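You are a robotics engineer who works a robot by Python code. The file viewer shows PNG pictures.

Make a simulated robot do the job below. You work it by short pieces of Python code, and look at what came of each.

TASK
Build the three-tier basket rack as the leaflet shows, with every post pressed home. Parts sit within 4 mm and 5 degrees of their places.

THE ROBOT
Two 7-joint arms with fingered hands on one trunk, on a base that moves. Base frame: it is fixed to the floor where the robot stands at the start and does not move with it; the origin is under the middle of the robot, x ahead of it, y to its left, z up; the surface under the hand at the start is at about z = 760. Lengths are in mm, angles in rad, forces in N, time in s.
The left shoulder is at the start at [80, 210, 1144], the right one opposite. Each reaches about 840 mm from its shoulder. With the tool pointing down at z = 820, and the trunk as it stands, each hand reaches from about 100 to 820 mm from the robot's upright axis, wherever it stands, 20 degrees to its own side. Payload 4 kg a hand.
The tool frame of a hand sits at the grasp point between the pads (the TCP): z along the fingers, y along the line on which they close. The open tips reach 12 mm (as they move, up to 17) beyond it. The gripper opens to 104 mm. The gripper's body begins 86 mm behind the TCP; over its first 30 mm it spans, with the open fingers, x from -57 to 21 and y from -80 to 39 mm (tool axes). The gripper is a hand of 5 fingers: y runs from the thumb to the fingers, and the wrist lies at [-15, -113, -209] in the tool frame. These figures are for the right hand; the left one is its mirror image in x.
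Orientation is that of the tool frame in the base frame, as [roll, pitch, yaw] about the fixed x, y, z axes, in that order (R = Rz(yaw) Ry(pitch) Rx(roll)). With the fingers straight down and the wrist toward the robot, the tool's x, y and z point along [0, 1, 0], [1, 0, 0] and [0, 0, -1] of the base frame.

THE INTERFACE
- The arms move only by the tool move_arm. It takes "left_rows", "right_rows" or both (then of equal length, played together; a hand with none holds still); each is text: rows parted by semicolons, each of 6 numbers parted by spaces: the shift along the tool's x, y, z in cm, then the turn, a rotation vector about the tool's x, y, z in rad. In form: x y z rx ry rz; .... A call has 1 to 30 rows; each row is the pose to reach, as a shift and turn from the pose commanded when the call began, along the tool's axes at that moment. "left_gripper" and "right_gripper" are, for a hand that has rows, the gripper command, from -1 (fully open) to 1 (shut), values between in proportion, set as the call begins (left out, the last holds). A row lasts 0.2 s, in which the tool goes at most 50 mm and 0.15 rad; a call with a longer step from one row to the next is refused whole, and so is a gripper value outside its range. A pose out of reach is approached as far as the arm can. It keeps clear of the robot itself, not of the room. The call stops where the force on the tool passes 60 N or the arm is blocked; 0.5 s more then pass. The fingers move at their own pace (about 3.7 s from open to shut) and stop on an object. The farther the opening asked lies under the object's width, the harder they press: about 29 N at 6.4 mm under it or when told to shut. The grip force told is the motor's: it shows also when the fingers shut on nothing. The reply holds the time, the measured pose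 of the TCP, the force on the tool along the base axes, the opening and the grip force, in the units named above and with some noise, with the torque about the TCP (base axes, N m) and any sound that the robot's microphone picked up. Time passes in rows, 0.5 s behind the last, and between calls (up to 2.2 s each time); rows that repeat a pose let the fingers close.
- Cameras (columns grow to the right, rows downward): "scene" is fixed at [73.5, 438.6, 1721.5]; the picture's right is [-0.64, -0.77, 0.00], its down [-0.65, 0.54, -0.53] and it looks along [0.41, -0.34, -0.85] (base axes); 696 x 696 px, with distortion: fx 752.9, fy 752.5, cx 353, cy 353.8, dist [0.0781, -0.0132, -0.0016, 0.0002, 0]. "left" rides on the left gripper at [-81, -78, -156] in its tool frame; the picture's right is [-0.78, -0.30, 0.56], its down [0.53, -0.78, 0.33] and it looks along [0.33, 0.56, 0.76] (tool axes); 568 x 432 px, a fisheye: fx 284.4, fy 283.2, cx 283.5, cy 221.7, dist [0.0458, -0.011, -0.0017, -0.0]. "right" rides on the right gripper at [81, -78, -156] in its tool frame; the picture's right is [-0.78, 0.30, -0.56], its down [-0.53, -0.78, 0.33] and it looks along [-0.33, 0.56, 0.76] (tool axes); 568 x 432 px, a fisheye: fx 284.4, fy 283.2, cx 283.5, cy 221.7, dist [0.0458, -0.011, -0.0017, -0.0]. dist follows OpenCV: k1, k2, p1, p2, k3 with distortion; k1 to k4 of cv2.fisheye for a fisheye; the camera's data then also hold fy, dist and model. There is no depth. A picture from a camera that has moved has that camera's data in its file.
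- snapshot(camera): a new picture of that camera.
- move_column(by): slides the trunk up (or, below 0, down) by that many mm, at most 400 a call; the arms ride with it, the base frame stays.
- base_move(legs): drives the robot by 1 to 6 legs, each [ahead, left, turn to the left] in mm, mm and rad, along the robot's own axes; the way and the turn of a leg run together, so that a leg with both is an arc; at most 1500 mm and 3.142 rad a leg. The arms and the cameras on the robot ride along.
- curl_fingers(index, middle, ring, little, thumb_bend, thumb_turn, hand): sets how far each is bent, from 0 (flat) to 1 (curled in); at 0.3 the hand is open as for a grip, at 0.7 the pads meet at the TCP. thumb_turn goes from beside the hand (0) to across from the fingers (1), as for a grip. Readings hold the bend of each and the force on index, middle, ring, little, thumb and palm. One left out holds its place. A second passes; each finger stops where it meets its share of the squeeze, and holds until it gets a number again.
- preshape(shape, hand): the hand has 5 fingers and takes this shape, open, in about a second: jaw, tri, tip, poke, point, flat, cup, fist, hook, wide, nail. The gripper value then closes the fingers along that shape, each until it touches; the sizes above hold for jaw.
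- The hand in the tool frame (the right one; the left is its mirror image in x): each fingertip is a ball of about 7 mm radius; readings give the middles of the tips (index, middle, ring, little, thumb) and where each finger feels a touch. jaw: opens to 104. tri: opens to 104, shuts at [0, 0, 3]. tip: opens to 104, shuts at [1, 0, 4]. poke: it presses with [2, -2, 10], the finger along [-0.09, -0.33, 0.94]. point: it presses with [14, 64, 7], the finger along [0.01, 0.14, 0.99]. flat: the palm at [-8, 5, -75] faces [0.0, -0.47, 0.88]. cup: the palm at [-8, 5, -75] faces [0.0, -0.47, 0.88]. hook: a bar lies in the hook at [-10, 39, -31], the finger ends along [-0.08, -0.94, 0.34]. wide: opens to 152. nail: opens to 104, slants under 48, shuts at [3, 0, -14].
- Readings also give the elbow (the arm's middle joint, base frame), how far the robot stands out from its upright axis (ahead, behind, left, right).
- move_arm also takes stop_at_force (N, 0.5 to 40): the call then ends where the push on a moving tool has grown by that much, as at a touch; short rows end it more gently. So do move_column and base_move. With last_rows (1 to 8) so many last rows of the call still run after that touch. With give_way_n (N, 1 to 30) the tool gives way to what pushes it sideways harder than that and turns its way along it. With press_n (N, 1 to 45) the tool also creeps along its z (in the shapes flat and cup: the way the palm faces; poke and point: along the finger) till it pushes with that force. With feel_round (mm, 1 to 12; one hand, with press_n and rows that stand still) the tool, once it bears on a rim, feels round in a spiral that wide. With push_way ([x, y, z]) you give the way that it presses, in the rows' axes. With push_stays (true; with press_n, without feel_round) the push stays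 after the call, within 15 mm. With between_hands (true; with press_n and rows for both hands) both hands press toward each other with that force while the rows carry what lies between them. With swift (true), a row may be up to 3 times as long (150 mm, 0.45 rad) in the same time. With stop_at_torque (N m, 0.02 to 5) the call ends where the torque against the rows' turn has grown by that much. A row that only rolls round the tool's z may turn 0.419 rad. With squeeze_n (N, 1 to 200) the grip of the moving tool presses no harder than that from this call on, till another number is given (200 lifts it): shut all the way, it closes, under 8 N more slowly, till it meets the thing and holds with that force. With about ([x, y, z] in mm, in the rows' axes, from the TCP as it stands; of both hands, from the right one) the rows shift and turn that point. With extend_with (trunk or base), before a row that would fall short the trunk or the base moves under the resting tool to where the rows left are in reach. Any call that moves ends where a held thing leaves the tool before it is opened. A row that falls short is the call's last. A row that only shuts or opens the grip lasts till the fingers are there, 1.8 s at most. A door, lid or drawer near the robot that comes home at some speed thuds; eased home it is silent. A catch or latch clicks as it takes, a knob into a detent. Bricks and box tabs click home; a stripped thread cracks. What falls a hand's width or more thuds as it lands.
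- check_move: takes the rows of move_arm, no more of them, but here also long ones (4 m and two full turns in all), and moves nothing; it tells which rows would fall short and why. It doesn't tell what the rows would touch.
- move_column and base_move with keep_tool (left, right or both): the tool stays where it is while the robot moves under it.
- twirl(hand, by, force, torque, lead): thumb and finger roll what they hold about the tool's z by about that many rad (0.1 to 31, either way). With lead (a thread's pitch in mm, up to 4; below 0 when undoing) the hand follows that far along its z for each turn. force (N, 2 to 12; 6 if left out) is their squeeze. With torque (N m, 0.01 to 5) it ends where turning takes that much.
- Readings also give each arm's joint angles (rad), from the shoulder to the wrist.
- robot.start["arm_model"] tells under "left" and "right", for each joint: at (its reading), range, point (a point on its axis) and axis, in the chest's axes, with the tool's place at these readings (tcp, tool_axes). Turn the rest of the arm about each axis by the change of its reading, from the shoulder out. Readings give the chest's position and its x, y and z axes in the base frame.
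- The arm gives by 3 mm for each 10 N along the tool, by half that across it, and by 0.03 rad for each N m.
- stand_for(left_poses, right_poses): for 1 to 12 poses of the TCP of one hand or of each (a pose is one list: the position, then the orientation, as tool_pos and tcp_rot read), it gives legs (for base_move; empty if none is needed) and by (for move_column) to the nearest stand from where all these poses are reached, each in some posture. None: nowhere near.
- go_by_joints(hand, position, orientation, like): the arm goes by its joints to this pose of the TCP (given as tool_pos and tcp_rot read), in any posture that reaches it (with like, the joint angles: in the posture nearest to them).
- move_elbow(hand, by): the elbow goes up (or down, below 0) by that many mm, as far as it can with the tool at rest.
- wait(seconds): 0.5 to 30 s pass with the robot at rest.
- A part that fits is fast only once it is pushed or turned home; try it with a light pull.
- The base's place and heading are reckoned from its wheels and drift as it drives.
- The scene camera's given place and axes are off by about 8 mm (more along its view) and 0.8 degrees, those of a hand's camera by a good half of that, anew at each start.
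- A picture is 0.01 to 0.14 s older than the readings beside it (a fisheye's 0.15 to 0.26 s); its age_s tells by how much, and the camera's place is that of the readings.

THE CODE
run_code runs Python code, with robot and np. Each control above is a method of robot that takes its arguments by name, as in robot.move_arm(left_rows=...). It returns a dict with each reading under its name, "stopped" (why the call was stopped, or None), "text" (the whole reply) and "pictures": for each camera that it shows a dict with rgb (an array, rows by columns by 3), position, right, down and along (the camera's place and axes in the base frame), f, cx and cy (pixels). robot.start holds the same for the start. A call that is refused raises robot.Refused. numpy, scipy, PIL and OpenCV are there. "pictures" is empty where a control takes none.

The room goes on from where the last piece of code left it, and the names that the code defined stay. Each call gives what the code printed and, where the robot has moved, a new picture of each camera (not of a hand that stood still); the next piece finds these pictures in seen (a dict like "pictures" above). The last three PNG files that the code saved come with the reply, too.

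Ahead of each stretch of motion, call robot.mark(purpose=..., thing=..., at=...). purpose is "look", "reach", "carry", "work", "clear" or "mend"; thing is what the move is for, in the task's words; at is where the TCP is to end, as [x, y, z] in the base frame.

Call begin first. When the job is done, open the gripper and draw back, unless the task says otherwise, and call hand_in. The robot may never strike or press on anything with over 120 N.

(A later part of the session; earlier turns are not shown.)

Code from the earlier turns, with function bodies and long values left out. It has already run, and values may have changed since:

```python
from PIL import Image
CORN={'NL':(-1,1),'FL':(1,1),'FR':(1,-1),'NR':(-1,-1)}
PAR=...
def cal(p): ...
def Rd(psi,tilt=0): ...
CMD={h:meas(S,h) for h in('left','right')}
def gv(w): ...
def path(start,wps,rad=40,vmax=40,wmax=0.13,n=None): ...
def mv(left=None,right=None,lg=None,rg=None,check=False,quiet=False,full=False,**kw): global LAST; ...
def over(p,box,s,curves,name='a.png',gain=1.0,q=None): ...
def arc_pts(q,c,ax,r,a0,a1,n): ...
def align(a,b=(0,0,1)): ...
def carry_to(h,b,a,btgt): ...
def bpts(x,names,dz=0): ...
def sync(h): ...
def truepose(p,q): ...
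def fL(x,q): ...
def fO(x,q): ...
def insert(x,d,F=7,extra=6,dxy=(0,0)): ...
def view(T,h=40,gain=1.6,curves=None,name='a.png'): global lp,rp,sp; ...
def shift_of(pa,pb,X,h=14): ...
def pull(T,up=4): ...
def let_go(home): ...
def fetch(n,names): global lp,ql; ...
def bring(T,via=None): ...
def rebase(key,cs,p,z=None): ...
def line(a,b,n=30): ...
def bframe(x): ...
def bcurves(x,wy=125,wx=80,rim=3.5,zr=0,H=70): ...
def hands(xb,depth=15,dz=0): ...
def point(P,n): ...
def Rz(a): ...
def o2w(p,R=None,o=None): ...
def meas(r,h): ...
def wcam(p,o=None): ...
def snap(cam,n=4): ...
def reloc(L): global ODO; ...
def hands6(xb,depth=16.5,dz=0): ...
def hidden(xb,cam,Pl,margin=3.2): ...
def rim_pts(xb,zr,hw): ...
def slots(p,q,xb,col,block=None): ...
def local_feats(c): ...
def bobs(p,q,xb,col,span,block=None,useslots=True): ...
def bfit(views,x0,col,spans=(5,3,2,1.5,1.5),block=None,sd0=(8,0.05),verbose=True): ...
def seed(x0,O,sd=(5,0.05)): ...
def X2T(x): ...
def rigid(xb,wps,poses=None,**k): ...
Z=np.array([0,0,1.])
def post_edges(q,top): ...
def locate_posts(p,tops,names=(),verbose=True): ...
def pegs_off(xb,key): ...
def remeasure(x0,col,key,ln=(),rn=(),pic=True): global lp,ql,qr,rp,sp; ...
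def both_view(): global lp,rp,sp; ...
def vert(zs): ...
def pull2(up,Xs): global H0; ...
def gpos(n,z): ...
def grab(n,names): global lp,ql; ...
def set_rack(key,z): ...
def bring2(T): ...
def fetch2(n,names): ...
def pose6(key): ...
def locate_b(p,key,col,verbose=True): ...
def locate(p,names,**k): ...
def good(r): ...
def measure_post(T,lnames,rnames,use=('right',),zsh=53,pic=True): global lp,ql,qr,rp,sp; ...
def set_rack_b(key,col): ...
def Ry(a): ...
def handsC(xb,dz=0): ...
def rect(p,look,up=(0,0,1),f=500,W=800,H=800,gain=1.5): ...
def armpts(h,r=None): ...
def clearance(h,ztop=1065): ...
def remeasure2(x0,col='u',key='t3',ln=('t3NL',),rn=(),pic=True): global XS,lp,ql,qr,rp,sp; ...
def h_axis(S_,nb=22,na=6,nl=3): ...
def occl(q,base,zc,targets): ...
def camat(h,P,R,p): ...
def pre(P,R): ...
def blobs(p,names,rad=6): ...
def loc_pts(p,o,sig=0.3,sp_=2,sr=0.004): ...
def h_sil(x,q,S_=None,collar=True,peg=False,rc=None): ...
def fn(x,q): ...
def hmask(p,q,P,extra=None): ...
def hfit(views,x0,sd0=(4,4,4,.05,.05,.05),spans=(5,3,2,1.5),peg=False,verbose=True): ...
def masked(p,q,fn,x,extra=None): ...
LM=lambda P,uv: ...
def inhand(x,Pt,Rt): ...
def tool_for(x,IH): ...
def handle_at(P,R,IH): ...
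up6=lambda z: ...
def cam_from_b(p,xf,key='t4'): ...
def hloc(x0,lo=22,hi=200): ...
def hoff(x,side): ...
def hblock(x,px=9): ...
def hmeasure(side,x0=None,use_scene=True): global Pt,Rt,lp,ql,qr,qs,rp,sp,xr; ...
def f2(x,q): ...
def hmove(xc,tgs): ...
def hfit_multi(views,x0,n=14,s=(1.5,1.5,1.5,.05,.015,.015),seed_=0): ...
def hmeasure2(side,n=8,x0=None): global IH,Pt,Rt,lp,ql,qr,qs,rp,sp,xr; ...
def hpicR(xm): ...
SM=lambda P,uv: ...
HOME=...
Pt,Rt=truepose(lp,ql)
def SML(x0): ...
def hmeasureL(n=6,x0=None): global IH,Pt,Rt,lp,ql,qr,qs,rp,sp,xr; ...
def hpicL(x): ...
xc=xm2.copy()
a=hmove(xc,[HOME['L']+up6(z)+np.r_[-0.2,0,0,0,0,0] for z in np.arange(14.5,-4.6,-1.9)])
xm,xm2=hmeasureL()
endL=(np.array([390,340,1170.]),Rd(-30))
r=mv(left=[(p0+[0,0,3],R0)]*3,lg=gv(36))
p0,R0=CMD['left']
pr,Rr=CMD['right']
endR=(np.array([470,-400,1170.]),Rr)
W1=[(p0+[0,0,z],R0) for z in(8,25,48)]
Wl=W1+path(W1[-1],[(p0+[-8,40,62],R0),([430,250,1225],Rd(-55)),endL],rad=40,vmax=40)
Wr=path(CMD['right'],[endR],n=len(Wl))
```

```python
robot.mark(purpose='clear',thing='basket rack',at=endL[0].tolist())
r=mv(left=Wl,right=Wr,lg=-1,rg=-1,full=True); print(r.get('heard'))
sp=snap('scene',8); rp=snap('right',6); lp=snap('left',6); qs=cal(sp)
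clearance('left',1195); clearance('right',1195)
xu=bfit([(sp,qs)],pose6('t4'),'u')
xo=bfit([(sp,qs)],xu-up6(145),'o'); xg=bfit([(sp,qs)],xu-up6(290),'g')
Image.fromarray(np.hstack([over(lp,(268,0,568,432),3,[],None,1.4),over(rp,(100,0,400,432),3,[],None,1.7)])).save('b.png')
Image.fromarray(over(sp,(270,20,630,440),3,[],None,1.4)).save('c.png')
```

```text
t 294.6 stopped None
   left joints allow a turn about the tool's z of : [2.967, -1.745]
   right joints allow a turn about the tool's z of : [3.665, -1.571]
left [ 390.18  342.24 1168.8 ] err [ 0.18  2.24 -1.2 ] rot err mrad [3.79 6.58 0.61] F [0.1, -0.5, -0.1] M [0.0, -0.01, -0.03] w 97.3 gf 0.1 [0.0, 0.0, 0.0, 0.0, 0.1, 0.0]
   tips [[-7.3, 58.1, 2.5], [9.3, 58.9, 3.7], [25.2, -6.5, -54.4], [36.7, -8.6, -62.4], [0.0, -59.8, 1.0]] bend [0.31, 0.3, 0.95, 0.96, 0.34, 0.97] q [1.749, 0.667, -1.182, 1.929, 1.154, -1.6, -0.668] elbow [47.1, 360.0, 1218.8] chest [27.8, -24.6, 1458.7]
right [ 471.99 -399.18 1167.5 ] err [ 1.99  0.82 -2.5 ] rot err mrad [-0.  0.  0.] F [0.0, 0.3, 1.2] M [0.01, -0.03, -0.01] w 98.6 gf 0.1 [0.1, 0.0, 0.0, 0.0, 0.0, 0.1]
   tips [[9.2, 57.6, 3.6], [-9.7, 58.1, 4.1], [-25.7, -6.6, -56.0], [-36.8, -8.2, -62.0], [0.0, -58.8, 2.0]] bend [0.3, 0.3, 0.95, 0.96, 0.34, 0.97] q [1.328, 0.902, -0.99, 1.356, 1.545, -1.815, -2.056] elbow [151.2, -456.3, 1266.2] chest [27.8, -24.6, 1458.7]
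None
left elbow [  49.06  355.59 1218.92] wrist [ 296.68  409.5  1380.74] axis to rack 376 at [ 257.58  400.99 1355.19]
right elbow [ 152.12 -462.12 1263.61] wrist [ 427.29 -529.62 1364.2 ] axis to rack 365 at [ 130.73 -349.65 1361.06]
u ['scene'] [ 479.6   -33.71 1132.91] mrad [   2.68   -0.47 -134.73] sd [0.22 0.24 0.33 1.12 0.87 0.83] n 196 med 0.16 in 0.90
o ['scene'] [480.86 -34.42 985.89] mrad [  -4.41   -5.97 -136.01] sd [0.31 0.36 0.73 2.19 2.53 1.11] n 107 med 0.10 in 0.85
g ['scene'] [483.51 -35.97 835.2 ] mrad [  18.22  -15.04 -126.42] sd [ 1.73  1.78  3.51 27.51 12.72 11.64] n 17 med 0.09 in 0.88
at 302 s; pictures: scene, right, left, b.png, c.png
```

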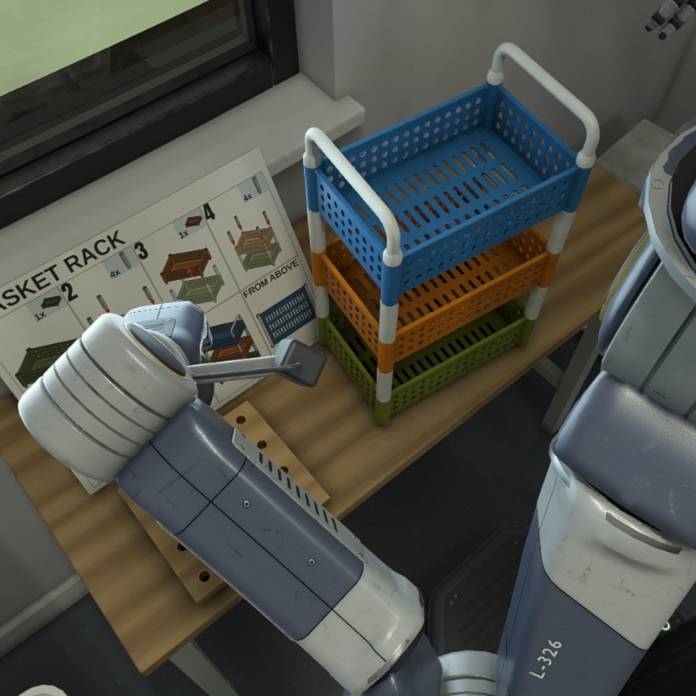

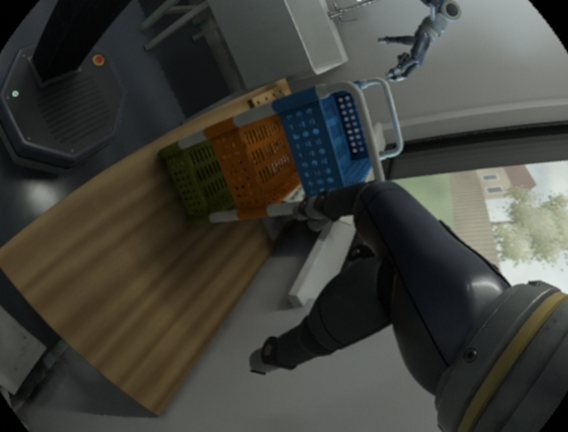

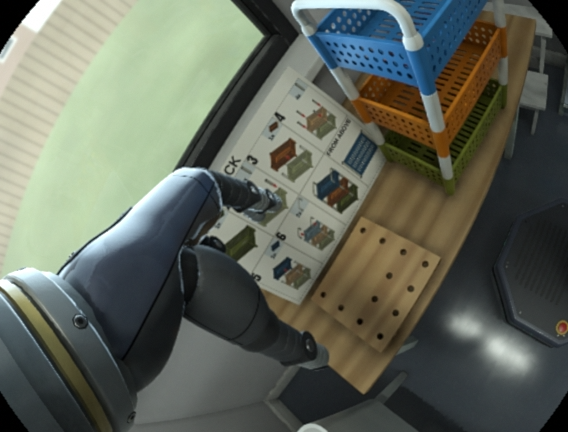

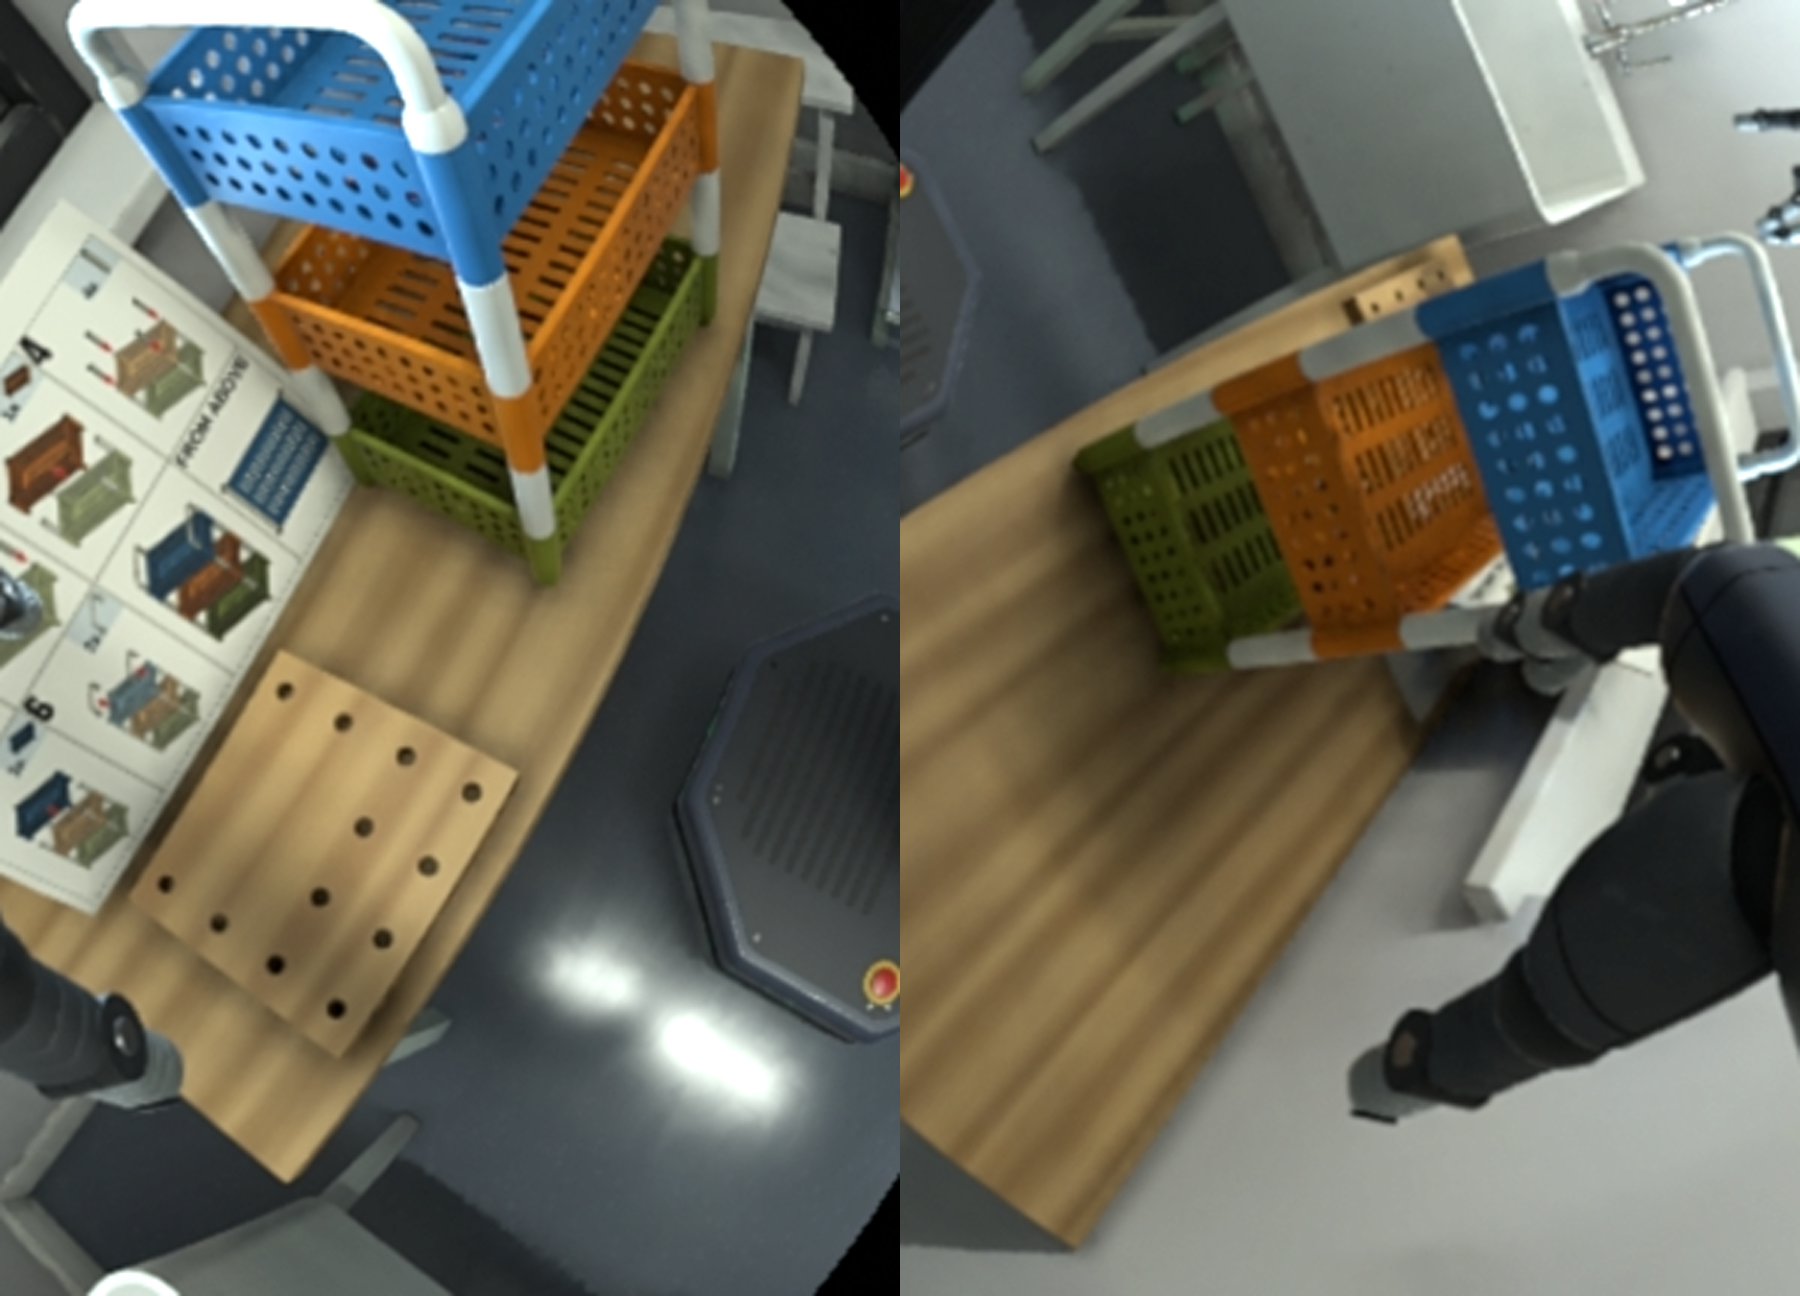

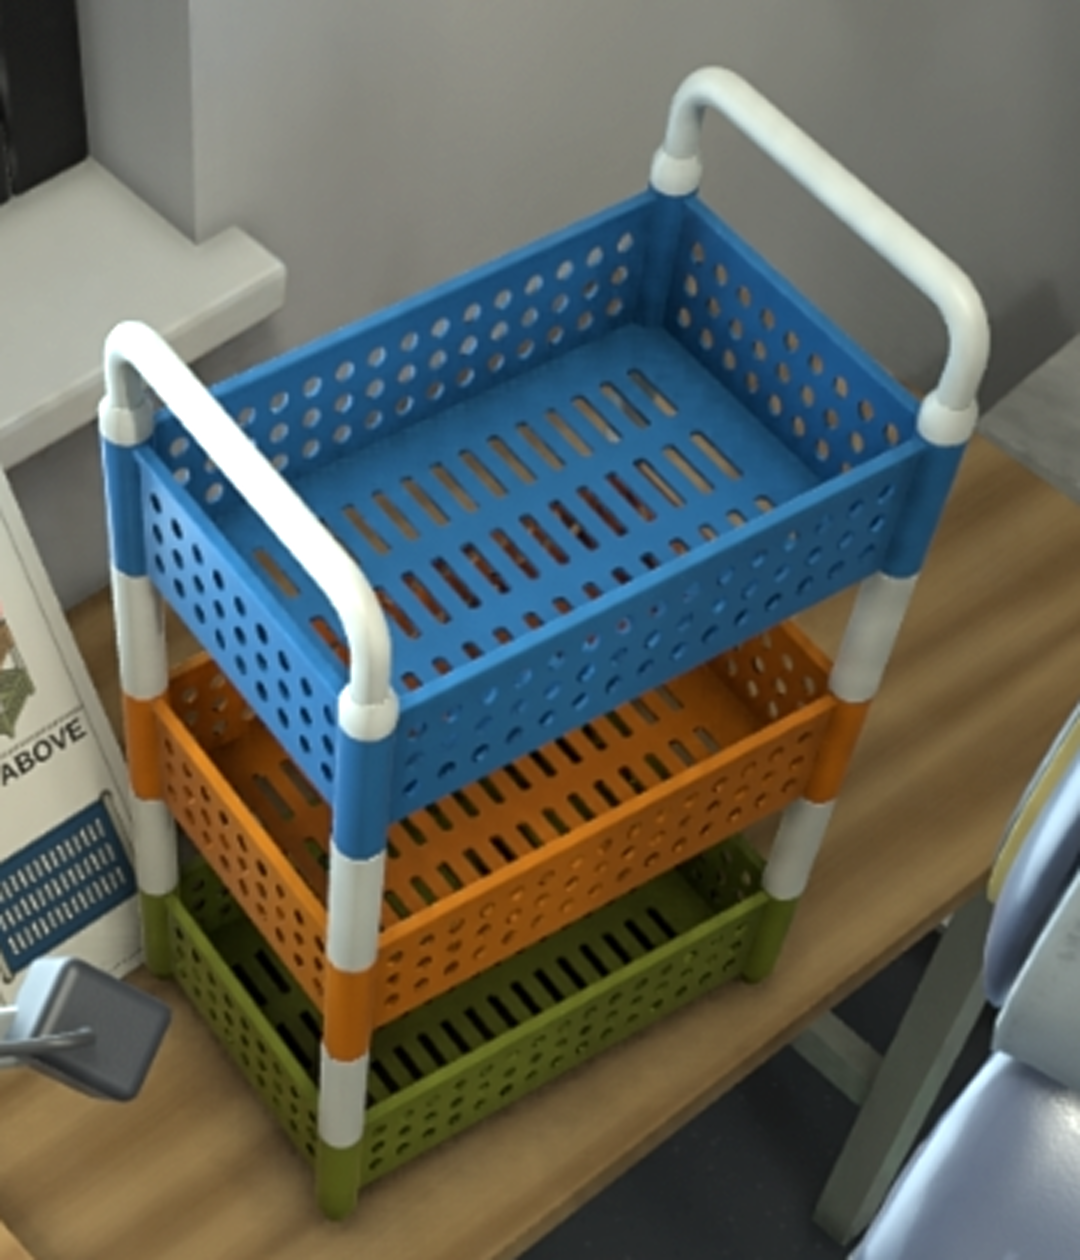

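```python
set_rack_b('t4','u'); F4=bframe(pose6('t4')); yaw4=PAR['t4'][2]
HOME={'R':np.r_[F4([0,-125,1.5]),0,0,yaw4],'L':np.r_[F4([0,125,1.5]),0,0,yaw4]}
x4=pose6('t4')
for nm,p in(('left',lp),('right',rp)):
    xs_=[]
    for col,dz in(('u',0),('o',145),('g',290)):
        x=x4-up6(dz)
        for i in range(2): x=bfit([(p,cal(p))],x,col,sd0=(4,0.02),verbose=False)
        xs_.append(x); print(nm,col,(x[:3]-(x4-up6(dz))[:3]).round(1),np.degrees(x[3:]-x4[3:]).round(1))
ql=locate_b(lp,'t4','u')
for s_ in 'RL':
    V=[(sp,qs)]+([(lp,ql)] if s_=='L' else [])
    x=hfit(V,HOME[s_],sd0=(1,1,1,.05,.02,.02),spans=(4,2.5,1.5,1.5),verbose=False)
    print('handle',s_,(x[:3]-HOME[s_][:3]).round(1),'deg',np.degrees(x[3:]-HOME[s_][3:]).round(1))
cur=[h_sil(HOME[s_],qs)[0] for s_ in 'RL']+[np.vstack([arc_pts(qs,F4([sx*80,sy*125,1.5-z]),Z,10,-80,80,9)[0] for z in(70,145,215,290,360)]) for c,(sx,sy) in CORN.items() if c!='FR']
Image.fromarray(over(sp,(270,20,630,440),3,cur,None,1.3)).save('c.png')
```

```text
u ['scene'] [ 479.43  -33.3  1133.19] mrad [   0.05   -0.   -135.71] sd [0.05 0.06 0.03 0.12 0.1  0.61] n 194 med 0.11 in 0.86
t4 moved [-0.24  0.12 -0.01  0.05 -0.    2.6 ]
left u [ 1.5 -6.8 -2.8] [-0.2 -0.1 -0.2]
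left o [ 1.9 -6.7 -4.6] [-0.7 -0.2 -0.1]
left g [ 3.2 -8.6 -5.9] [ 3.5  2.9 -0.5]
right u [  4.6 -26.8  -4.6] [-5.9 -1.  -3.1]
right o [ 5.4  0.4 -6.3] [-1.4 -0.9 -2.6]
right g [-2.5 -0.7 -1.8] [0.6 0.7 0.2]
left on basket: shift [-2.3   6.19  3.16] mrad [-1.47 -0.79 -1.57] n 72 med 0.20
handle R [-0.1  0.1  0. ] deg [ 0.6 -0.2 -0. ]
handle L [-0.6  0.7  0. ] deg [ 0.6 -0.2  0.1]
at 306 s; pictures: c.png
```

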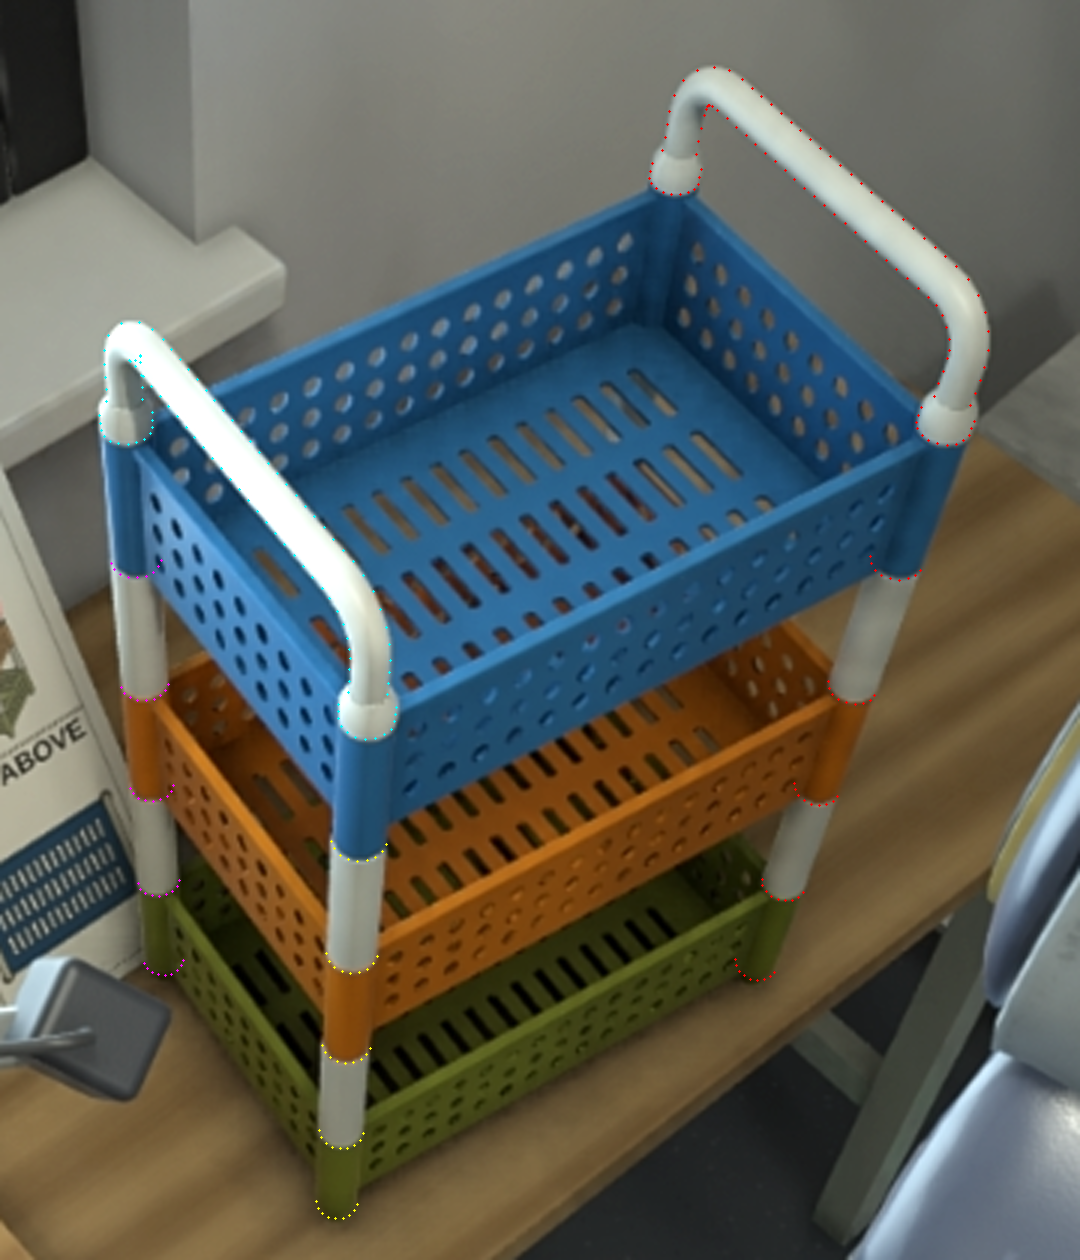

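Request:
hand_in()

```text
Handed in.
```

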